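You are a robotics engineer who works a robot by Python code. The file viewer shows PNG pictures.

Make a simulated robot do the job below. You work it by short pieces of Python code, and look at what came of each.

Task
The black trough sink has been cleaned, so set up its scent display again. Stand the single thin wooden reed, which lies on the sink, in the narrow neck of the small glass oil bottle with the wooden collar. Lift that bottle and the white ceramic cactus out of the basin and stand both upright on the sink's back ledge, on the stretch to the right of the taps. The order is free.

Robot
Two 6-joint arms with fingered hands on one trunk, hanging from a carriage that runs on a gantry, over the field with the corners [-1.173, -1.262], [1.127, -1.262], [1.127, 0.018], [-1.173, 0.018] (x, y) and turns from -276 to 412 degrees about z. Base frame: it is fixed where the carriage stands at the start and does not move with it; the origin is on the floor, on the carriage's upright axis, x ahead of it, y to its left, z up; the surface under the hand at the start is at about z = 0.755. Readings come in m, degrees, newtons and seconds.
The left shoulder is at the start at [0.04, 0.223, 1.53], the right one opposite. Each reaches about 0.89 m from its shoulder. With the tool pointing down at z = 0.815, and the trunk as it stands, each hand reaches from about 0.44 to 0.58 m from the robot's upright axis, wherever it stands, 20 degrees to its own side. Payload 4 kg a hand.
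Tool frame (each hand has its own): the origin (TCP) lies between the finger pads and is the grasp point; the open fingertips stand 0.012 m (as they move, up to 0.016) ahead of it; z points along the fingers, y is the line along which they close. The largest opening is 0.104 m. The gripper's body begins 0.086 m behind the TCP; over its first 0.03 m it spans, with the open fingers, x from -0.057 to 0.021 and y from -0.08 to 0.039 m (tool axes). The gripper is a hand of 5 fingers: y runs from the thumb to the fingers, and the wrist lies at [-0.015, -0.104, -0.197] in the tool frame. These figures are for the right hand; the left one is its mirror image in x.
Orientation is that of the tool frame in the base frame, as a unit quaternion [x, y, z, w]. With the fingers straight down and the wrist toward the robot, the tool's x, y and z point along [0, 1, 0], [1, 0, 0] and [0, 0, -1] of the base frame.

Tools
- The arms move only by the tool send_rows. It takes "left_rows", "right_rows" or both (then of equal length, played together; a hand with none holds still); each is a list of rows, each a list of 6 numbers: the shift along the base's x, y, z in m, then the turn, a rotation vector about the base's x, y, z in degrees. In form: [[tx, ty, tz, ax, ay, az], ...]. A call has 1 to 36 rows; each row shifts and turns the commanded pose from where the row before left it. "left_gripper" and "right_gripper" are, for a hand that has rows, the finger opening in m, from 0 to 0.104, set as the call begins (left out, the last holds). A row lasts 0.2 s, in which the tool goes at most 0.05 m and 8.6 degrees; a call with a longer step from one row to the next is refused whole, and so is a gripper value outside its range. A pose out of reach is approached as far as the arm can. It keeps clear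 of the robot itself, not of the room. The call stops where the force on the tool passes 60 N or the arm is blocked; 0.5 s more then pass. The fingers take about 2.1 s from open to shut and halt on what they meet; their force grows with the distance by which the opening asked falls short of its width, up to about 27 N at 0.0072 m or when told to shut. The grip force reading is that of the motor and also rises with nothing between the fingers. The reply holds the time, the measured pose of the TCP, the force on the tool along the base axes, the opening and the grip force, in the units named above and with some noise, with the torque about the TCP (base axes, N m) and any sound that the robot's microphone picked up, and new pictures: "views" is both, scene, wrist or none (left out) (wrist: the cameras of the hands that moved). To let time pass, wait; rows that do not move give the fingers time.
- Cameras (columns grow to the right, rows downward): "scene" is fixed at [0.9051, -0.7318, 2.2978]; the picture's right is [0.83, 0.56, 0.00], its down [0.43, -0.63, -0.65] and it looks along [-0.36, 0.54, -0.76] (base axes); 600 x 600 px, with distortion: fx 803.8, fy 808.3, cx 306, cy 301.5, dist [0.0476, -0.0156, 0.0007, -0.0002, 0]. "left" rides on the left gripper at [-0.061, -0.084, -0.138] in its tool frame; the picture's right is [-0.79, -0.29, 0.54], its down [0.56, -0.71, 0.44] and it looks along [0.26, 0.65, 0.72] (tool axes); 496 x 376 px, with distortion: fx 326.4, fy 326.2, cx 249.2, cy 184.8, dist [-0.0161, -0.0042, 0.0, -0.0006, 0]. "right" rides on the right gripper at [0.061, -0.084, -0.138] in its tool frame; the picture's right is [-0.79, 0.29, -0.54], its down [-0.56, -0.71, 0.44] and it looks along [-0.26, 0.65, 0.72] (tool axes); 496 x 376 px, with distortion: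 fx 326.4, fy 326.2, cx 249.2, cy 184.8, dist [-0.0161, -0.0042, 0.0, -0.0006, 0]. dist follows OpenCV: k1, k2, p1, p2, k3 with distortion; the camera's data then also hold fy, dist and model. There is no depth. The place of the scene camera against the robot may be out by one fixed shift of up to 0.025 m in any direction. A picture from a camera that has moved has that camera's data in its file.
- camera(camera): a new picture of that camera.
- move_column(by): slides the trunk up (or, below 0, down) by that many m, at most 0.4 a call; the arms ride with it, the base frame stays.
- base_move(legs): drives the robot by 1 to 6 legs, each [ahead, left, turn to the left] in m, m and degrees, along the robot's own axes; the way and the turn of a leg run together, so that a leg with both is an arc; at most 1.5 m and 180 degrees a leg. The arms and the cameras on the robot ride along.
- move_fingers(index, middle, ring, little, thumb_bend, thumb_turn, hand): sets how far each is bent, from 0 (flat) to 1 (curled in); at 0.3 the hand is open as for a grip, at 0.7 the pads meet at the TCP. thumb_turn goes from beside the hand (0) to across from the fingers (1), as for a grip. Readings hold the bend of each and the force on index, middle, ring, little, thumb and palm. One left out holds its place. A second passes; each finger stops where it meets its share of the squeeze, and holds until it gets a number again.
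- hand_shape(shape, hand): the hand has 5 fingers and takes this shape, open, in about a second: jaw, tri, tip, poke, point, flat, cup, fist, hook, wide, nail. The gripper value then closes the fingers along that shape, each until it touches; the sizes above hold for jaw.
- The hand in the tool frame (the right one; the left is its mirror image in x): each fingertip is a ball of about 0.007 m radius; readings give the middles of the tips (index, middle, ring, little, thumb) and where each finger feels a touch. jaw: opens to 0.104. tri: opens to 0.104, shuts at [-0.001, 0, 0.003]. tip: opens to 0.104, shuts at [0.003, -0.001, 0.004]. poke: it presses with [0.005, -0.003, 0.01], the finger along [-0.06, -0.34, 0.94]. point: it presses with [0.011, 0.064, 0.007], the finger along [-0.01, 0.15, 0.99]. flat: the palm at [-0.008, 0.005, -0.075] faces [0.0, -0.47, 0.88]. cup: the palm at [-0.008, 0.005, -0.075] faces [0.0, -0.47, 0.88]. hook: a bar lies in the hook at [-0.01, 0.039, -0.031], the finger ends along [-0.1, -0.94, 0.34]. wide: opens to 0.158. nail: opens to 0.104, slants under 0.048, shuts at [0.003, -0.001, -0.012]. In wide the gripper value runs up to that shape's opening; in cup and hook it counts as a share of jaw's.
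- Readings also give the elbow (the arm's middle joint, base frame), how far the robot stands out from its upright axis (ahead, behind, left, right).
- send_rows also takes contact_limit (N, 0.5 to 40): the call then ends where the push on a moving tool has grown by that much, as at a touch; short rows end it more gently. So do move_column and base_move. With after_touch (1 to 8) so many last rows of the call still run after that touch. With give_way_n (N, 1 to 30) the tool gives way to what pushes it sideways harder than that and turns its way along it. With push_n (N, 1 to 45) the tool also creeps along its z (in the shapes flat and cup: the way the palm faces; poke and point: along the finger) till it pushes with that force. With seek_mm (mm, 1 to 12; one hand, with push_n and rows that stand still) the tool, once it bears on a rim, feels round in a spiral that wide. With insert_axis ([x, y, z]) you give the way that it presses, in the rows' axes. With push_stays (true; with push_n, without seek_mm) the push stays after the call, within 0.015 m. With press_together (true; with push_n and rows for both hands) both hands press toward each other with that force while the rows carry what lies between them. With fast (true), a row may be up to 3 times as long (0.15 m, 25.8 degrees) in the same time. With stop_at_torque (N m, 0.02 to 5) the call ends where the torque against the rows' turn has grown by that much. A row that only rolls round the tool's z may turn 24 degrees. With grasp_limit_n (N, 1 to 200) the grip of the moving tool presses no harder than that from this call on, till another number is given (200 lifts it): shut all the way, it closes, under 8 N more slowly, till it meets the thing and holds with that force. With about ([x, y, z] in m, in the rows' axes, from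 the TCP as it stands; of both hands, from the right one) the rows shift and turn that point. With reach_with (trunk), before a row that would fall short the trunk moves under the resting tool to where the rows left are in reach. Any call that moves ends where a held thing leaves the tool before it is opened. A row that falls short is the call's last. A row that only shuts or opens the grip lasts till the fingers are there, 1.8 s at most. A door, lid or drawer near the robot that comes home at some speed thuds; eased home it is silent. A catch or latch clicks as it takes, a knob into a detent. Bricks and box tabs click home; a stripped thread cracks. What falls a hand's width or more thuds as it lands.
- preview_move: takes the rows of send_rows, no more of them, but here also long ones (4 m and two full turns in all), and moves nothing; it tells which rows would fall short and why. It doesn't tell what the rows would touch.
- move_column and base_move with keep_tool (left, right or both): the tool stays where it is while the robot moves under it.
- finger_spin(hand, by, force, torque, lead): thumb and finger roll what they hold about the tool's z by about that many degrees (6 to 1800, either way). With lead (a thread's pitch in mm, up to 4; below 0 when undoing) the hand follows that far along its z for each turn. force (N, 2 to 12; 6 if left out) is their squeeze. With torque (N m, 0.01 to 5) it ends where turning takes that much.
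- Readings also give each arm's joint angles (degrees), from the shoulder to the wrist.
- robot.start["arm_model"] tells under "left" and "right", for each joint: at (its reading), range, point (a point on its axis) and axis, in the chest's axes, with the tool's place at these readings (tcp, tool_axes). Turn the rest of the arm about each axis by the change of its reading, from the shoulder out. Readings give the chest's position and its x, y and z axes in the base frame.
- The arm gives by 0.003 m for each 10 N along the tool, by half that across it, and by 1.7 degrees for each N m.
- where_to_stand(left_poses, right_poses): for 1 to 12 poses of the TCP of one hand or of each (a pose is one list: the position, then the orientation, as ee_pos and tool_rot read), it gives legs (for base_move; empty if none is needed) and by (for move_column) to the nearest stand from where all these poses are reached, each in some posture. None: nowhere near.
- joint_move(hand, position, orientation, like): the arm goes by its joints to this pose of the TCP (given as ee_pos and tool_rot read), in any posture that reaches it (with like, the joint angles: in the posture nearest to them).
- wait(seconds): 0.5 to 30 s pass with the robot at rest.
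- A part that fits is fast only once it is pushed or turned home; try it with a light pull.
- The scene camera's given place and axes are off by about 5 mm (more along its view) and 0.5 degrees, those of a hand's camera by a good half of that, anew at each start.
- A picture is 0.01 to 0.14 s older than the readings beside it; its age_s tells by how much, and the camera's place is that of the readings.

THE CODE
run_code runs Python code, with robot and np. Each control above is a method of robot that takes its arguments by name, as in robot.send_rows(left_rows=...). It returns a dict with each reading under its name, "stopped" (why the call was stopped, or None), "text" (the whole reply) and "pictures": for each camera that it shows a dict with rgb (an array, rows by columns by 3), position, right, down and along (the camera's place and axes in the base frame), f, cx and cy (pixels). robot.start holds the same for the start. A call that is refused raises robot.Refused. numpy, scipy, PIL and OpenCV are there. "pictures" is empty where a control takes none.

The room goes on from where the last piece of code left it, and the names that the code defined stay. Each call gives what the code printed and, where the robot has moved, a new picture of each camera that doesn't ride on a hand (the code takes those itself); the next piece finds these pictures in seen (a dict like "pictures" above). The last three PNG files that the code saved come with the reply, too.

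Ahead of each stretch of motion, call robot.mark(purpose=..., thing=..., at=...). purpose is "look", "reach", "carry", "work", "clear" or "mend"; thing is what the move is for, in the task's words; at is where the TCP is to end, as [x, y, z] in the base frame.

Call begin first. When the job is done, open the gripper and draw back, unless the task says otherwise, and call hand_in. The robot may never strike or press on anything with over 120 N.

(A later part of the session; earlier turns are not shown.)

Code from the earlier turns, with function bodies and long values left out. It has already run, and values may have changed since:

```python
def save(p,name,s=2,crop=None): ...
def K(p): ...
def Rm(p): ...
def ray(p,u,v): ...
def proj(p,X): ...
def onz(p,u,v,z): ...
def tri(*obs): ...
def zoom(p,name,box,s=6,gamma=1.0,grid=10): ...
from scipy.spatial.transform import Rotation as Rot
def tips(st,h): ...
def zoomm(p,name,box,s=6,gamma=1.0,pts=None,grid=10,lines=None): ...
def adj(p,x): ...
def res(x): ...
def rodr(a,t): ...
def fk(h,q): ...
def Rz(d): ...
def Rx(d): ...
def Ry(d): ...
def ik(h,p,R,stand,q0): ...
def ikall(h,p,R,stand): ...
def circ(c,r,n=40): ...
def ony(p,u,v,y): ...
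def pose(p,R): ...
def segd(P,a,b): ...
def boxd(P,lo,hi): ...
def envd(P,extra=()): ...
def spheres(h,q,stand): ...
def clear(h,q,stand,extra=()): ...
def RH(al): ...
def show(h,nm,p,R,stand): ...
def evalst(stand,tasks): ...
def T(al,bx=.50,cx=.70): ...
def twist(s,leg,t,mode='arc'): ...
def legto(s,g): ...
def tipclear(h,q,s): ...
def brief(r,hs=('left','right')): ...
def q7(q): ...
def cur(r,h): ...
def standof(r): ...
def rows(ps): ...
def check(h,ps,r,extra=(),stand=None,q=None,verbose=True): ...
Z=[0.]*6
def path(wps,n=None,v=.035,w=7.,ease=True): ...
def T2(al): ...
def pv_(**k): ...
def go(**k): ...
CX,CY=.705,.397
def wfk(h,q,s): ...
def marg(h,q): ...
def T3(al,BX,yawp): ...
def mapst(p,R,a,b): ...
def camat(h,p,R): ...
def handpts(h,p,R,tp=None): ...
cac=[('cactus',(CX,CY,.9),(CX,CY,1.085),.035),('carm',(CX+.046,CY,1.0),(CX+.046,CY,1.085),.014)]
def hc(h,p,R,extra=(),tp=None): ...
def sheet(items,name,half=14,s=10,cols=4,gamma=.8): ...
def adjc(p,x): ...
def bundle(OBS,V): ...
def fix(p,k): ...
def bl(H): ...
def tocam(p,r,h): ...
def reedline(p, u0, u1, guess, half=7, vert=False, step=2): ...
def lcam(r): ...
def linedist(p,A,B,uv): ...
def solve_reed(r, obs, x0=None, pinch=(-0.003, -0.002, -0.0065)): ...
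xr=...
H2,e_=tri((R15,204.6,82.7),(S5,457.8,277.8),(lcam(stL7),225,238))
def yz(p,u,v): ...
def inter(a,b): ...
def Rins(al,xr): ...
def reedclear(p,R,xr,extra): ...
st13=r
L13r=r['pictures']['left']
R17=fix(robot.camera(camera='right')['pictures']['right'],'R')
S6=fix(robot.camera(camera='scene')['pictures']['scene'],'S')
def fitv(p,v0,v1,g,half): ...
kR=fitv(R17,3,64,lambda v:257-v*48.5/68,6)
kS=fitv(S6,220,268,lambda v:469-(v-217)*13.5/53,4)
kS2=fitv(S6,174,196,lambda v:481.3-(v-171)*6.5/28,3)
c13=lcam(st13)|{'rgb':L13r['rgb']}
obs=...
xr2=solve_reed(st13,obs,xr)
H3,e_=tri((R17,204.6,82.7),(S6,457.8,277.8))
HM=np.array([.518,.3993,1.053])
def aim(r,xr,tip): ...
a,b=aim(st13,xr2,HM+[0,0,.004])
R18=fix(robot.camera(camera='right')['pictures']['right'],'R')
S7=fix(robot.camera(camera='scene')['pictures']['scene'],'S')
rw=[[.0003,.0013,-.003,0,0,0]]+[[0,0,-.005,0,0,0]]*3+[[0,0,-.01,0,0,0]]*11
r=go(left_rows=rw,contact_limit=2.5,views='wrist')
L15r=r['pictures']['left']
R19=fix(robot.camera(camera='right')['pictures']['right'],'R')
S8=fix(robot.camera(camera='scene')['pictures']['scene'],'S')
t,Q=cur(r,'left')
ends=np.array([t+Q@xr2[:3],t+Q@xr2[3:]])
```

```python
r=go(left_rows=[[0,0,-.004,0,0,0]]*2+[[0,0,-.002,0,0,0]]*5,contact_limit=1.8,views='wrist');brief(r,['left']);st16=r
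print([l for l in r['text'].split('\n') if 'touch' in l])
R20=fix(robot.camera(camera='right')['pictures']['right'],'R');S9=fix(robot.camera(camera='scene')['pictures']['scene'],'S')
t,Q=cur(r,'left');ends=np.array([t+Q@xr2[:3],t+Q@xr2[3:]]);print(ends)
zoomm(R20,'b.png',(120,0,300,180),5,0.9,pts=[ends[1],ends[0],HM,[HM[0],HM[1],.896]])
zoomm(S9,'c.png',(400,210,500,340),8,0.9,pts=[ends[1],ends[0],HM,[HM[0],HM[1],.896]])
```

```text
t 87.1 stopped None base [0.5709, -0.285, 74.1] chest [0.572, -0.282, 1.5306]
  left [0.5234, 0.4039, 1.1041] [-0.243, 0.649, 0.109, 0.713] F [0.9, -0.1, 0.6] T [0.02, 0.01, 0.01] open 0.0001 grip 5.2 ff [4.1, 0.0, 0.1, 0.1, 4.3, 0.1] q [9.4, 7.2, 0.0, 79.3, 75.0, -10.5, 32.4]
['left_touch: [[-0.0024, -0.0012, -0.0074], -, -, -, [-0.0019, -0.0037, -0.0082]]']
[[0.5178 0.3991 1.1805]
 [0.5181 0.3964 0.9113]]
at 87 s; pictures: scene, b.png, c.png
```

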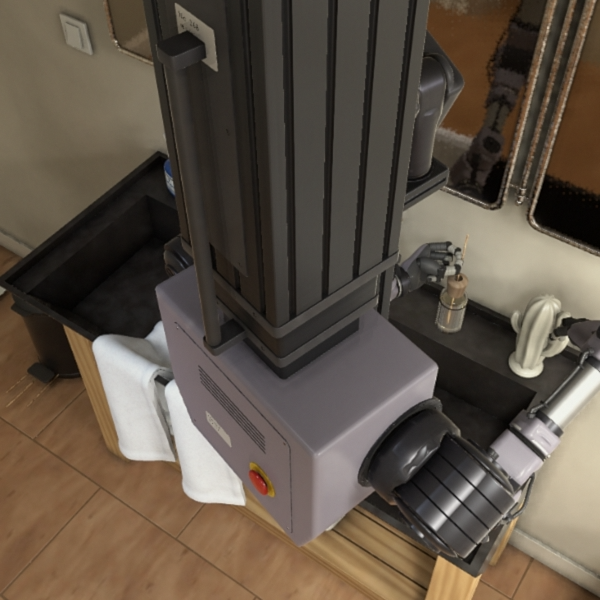

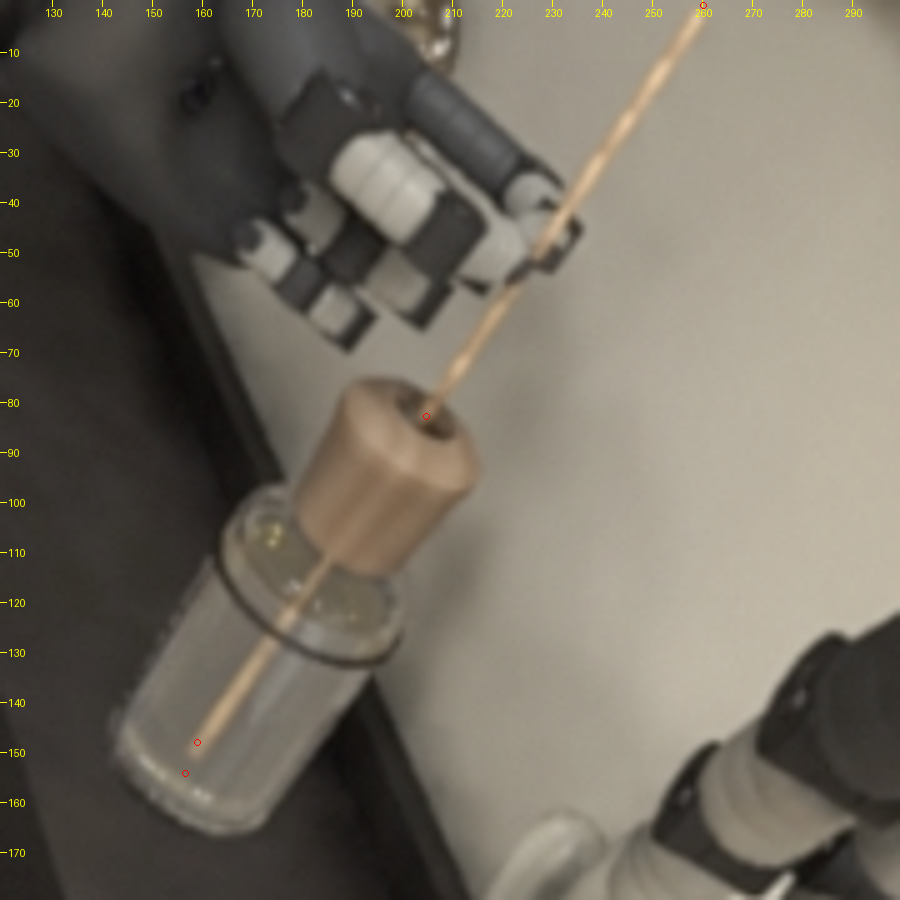

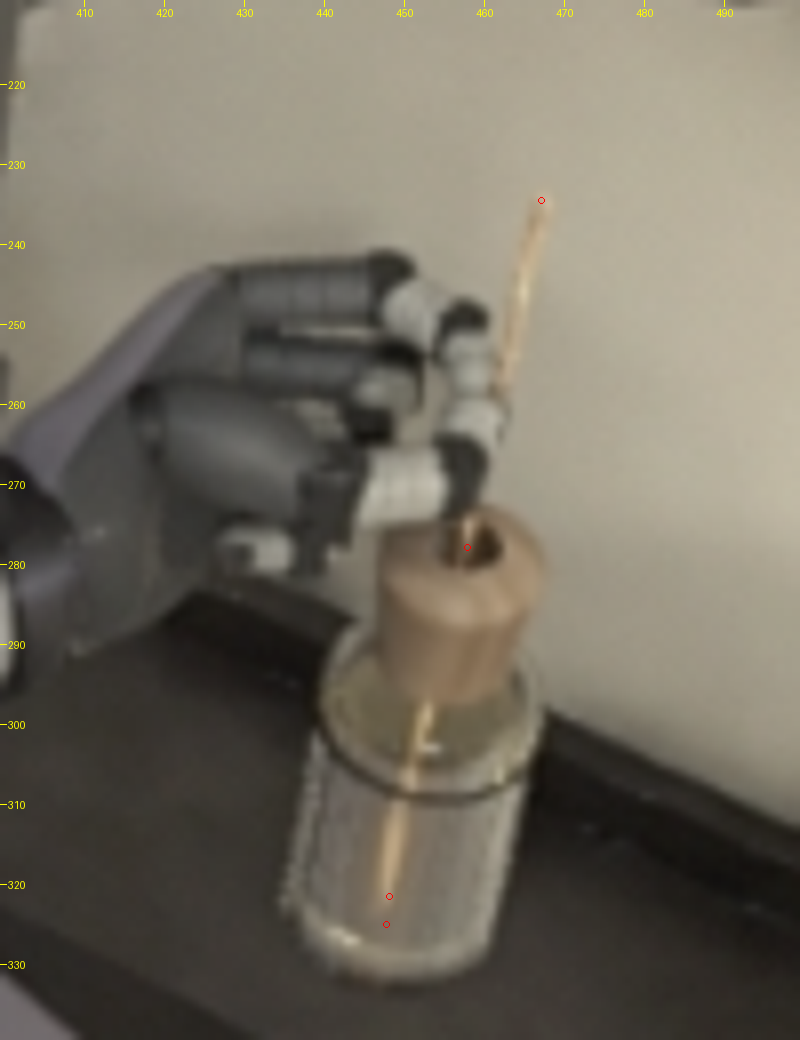

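```python
p0,R0_=cur(r,'left');zt=R0_[:,2]
pend=np.array([.45,.20,1.15])
robot.mark(purpose='clear',thing='thin wooden reed',at=[float(v) for v in pend])
r=go(left_rows=[Z]*4,left_gripper=.042,views='wrist');brief(r,['left']);print(r['left_fingertips'])
L17r=r['pictures']['left']
R21=fix(robot.camera(camera='right')['pictures']['right'],'R');S10=fix(robot.camera(camera='scene')['pictures']['scene'],'S')
zoomm(lcam(r)|{'rgb':L17r['rgb']},'a.png',(0,0,496,376),2,0.8,grid=20)
zoomm(R21,'b.png',(120,0,300,180),5,0.9,pts=[HM])
zoomm(S10,'c.png',(400,210,500,340),8,0.9,pts=[HM])
```

```text
t 89.3 stopped None base [0.5709, -0.285, 74.1] chest [0.5721, -0.282, 1.5306]
  left [0.5236, 0.4037, 1.104] [-0.242, 0.649, 0.109, 0.713] F [1.0, -1.2, -0.8] T [0.01, 0.0, -0.01] open 0.0405 grip 0.1 ff [0.0, 0.0, 0.0, 0.0, 0.1, 0.1] q [9.4, 7.2, 0.0, 79.3, 74.8, -10.5, 32.5]
[[-0.0085, 0.0276, -0.0119], [0.0099, -0.0041, -0.0476], [0.0255, -0.007, -0.0552], [0.0412, -0.0093, -0.0614], [-0.0002, -0.0283, -0.0129]]
at 89 s; pictures: scene, a.png, b.png, c.png
```

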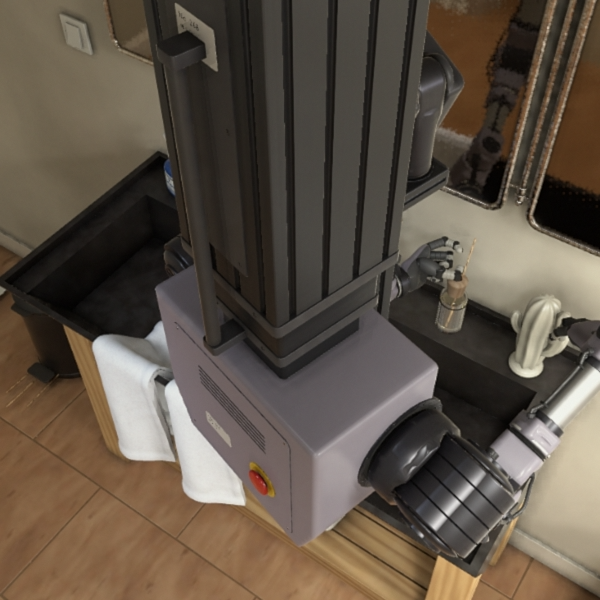

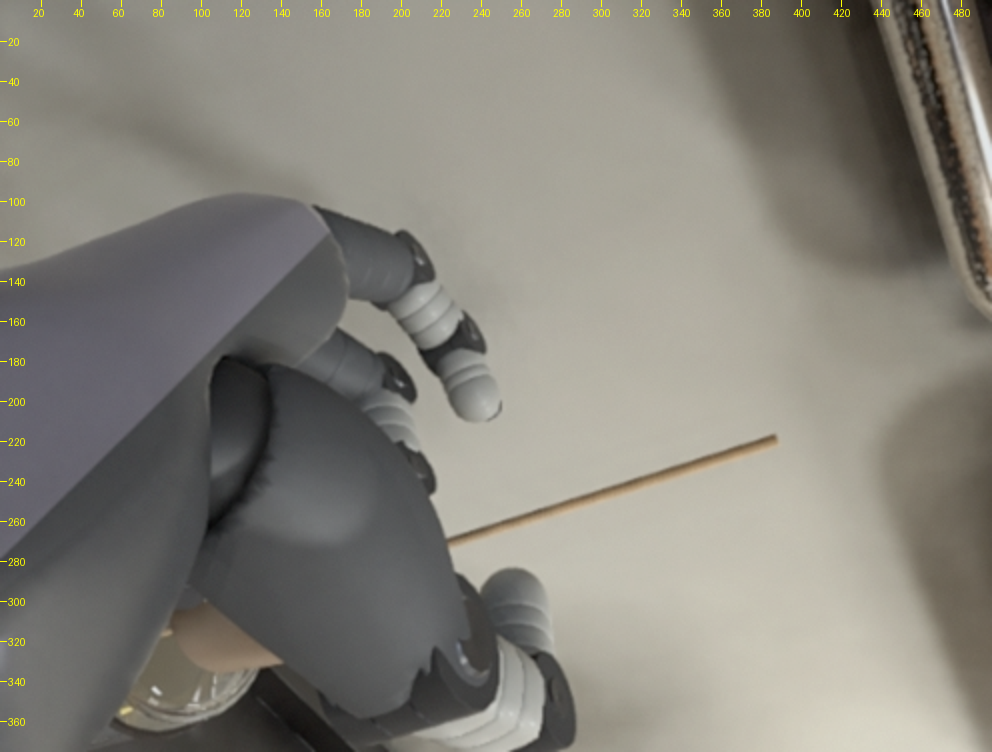

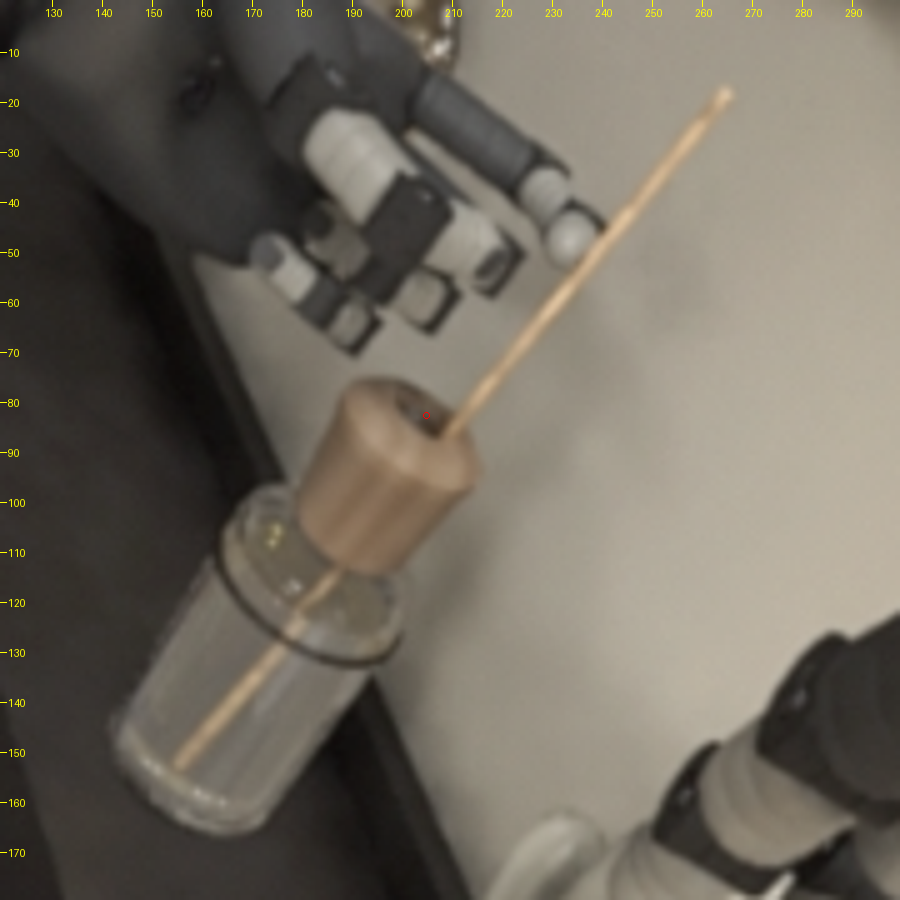

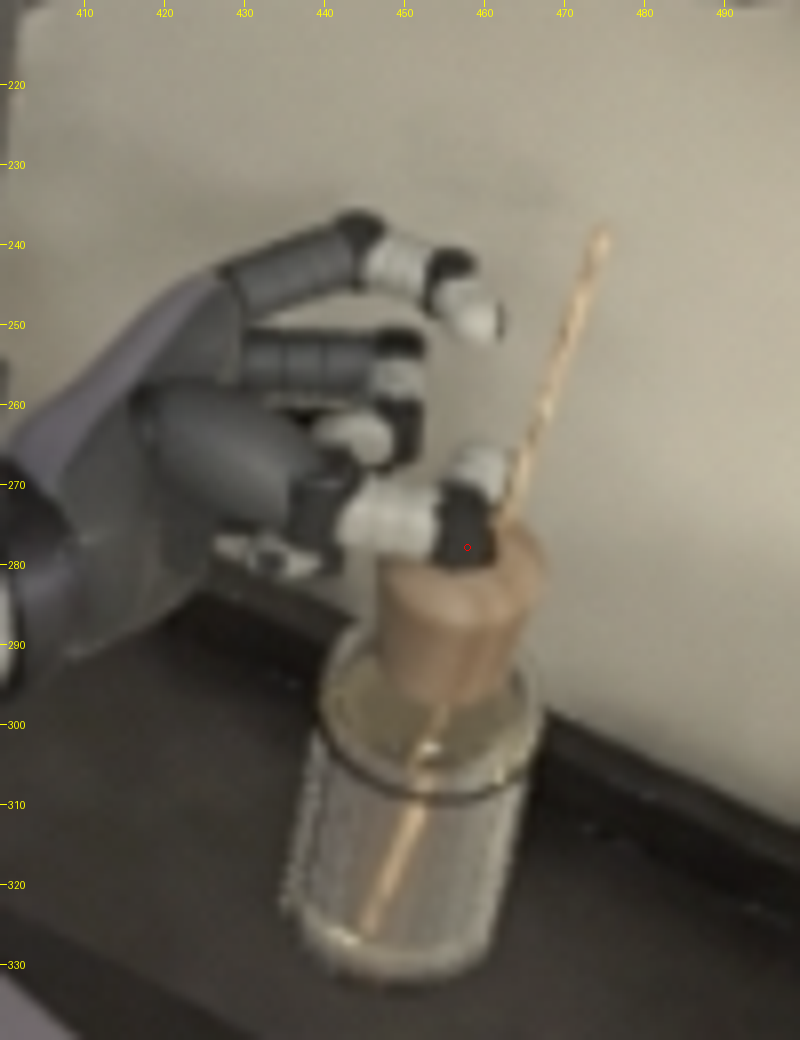

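```python
ps=path([(p0,R0_),(p0-.028*zt+[0,0,.014],R0_),(p0+[-.05,-.085,.035],R0_),(pend,R0_)],v=.028)
o=check('left',ps,r,cac);print([a[2] for a in o])
r=go(left_rows=rows(ps),left_gripper=.104,grasp_limit_n=200);brief(r)
r=robot.wait(seconds=1.5)
R22=fix(robot.camera(camera='right')['pictures']['right'],'R');S11=fix(robot.camera(camera='scene')['pictures']['scene'],'S');L18=robot.camera(camera='left')['pictures']['left']
zoomm(R22,'a.png',(0,0,496,376),2,0.8,grid=20,pts=[HM,[CX,CY,.896]])
zoomm(S11,'b.png',(380,200,600,420),5,0.8,grid=20,pts=[HM,[CX,CY,.896],[CX,CY,1.116]])
zoomm(L18,'c.png',(0,0,496,376),2,0.8,grid=20)
```

```text
left n 11 maxstep 0.025 0.0 err 0.0 marg [ 37.  18.  25.  88. 104. 105.] dq 9.0 clear (0.065, 'tapR', 12) end [-29.  11. 119.  46.  -6.  64.]
[(0.078, 'tapR', 10), (0.074, 'tapR', 10), (0.068, 'tapR', 10), (0.065, 'tapR', 12), (0.07, 'tapR', 12), (0.082, 'tapR', 12), (0.096, 'tapR', 12), (0.113, 'tapR', 12), (0.132, 'tapR', 12), (0.153, 'tapR', 12), (0.169, 'tapR', 12), (0.168, 'towel', 7)]
t 92.0 stopped None base [0.5709, -0.285, 74.1] chest [0.5721, -0.2819, 1.5307]
  left [0.4507, 0.1997, 1.1488] [-0.242, 0.648, 0.11, 0.714] F [0.0, -0.6, -0.9] T [-0.05, 0.0, -0.02] open 0.0972 grip 0.1 ff [0.0, 0.1, 0.1, 0.0, 0.1, 0.0] q [-28.9, 10.8, 0.0, 118.7, 46.5, -5.5, 63.6]
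  right [0.8025, 0.2444, 1.1471] [-0.405, 0.908, 0.094, -0.044] F [0.3, 0.6, 0.4] T [-0.04, -0.02, -0.02] open 0.0884 grip 0.0 ff [0.1, 0.1, 0.1, 0.0, 0.0, 0.0] q [25.7, -9.2, 0.0, 92.4, 33.6, -91.4, -52.8]
at 95 s; pictures: scene, a.png, b.png, c.png
```

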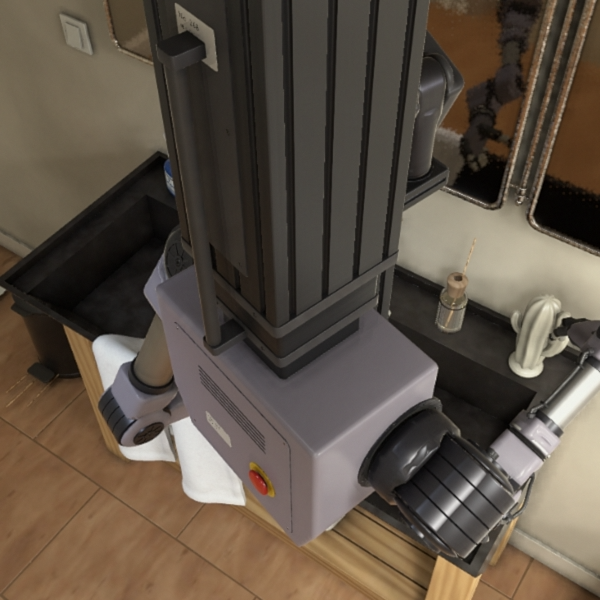

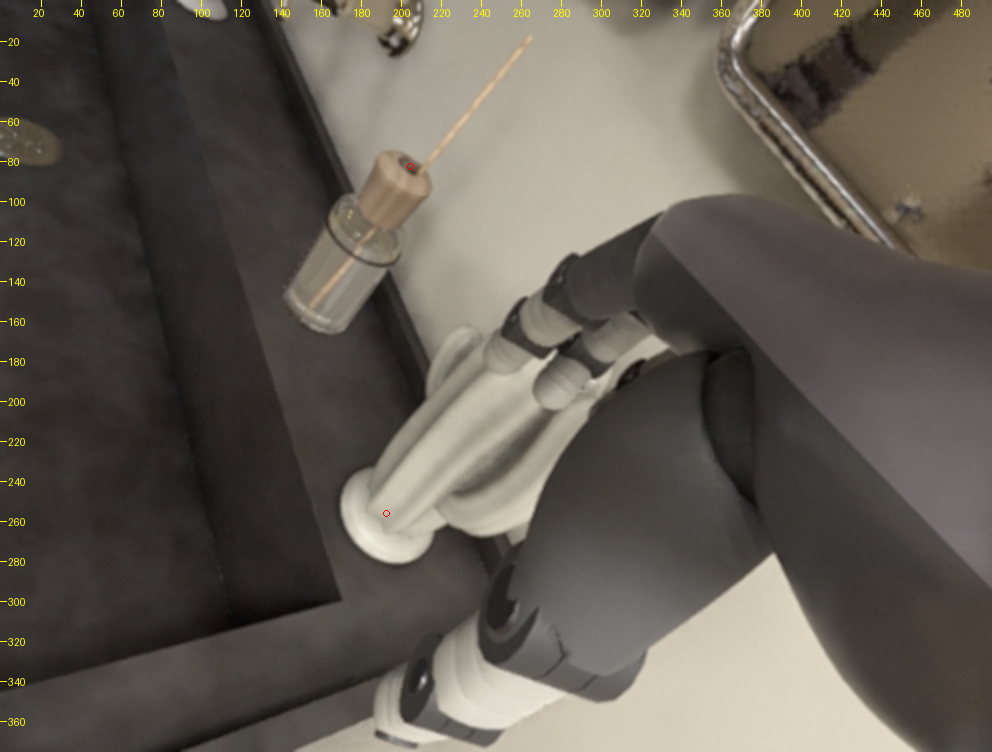

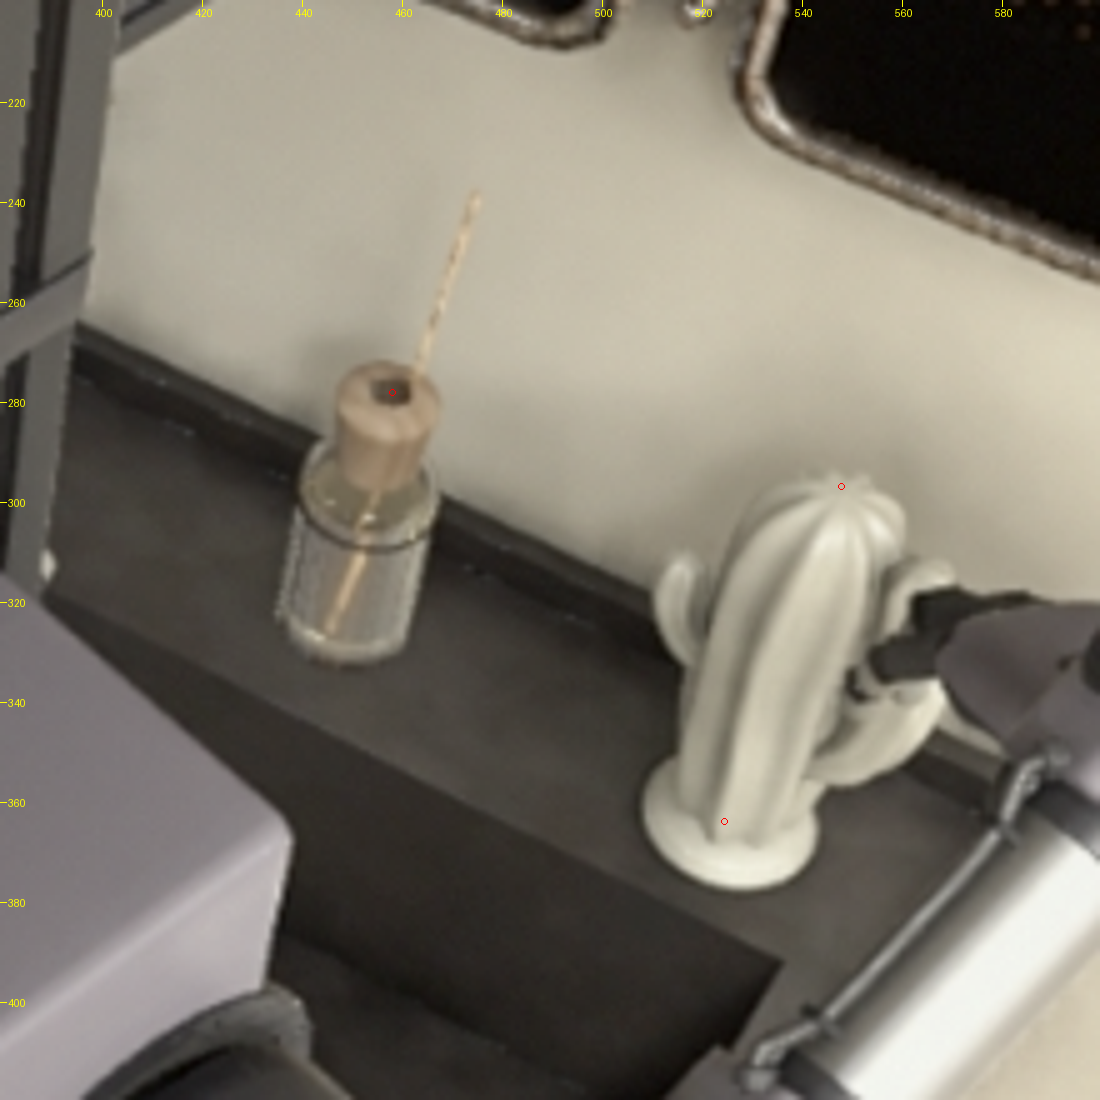

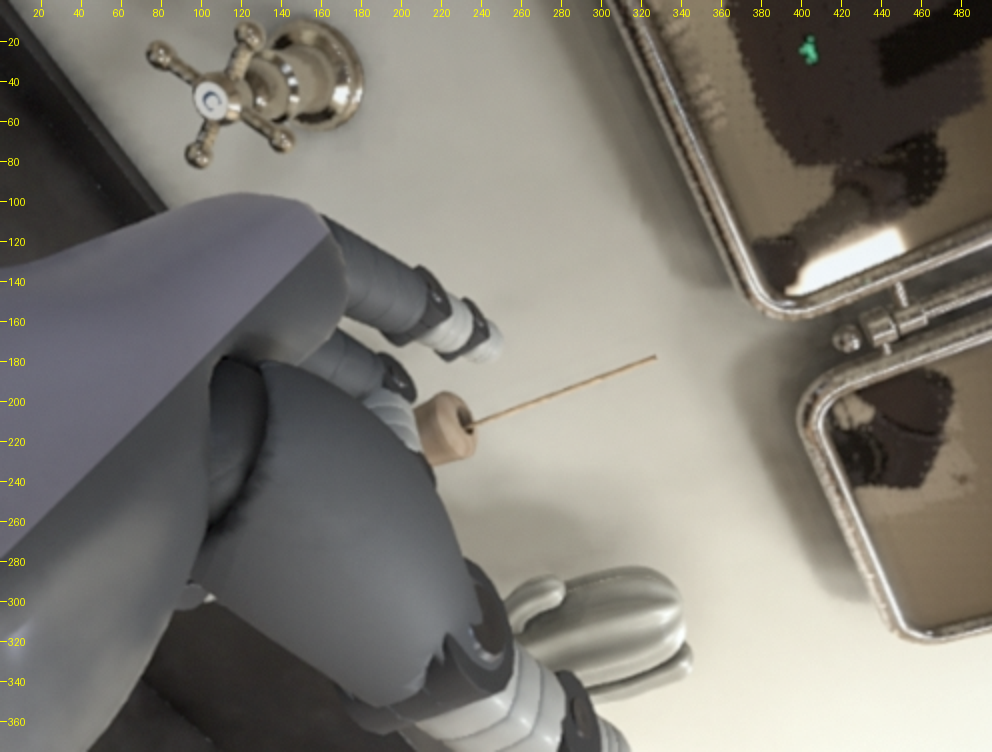

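Request:
hand_in()

```text
Handed in.
```

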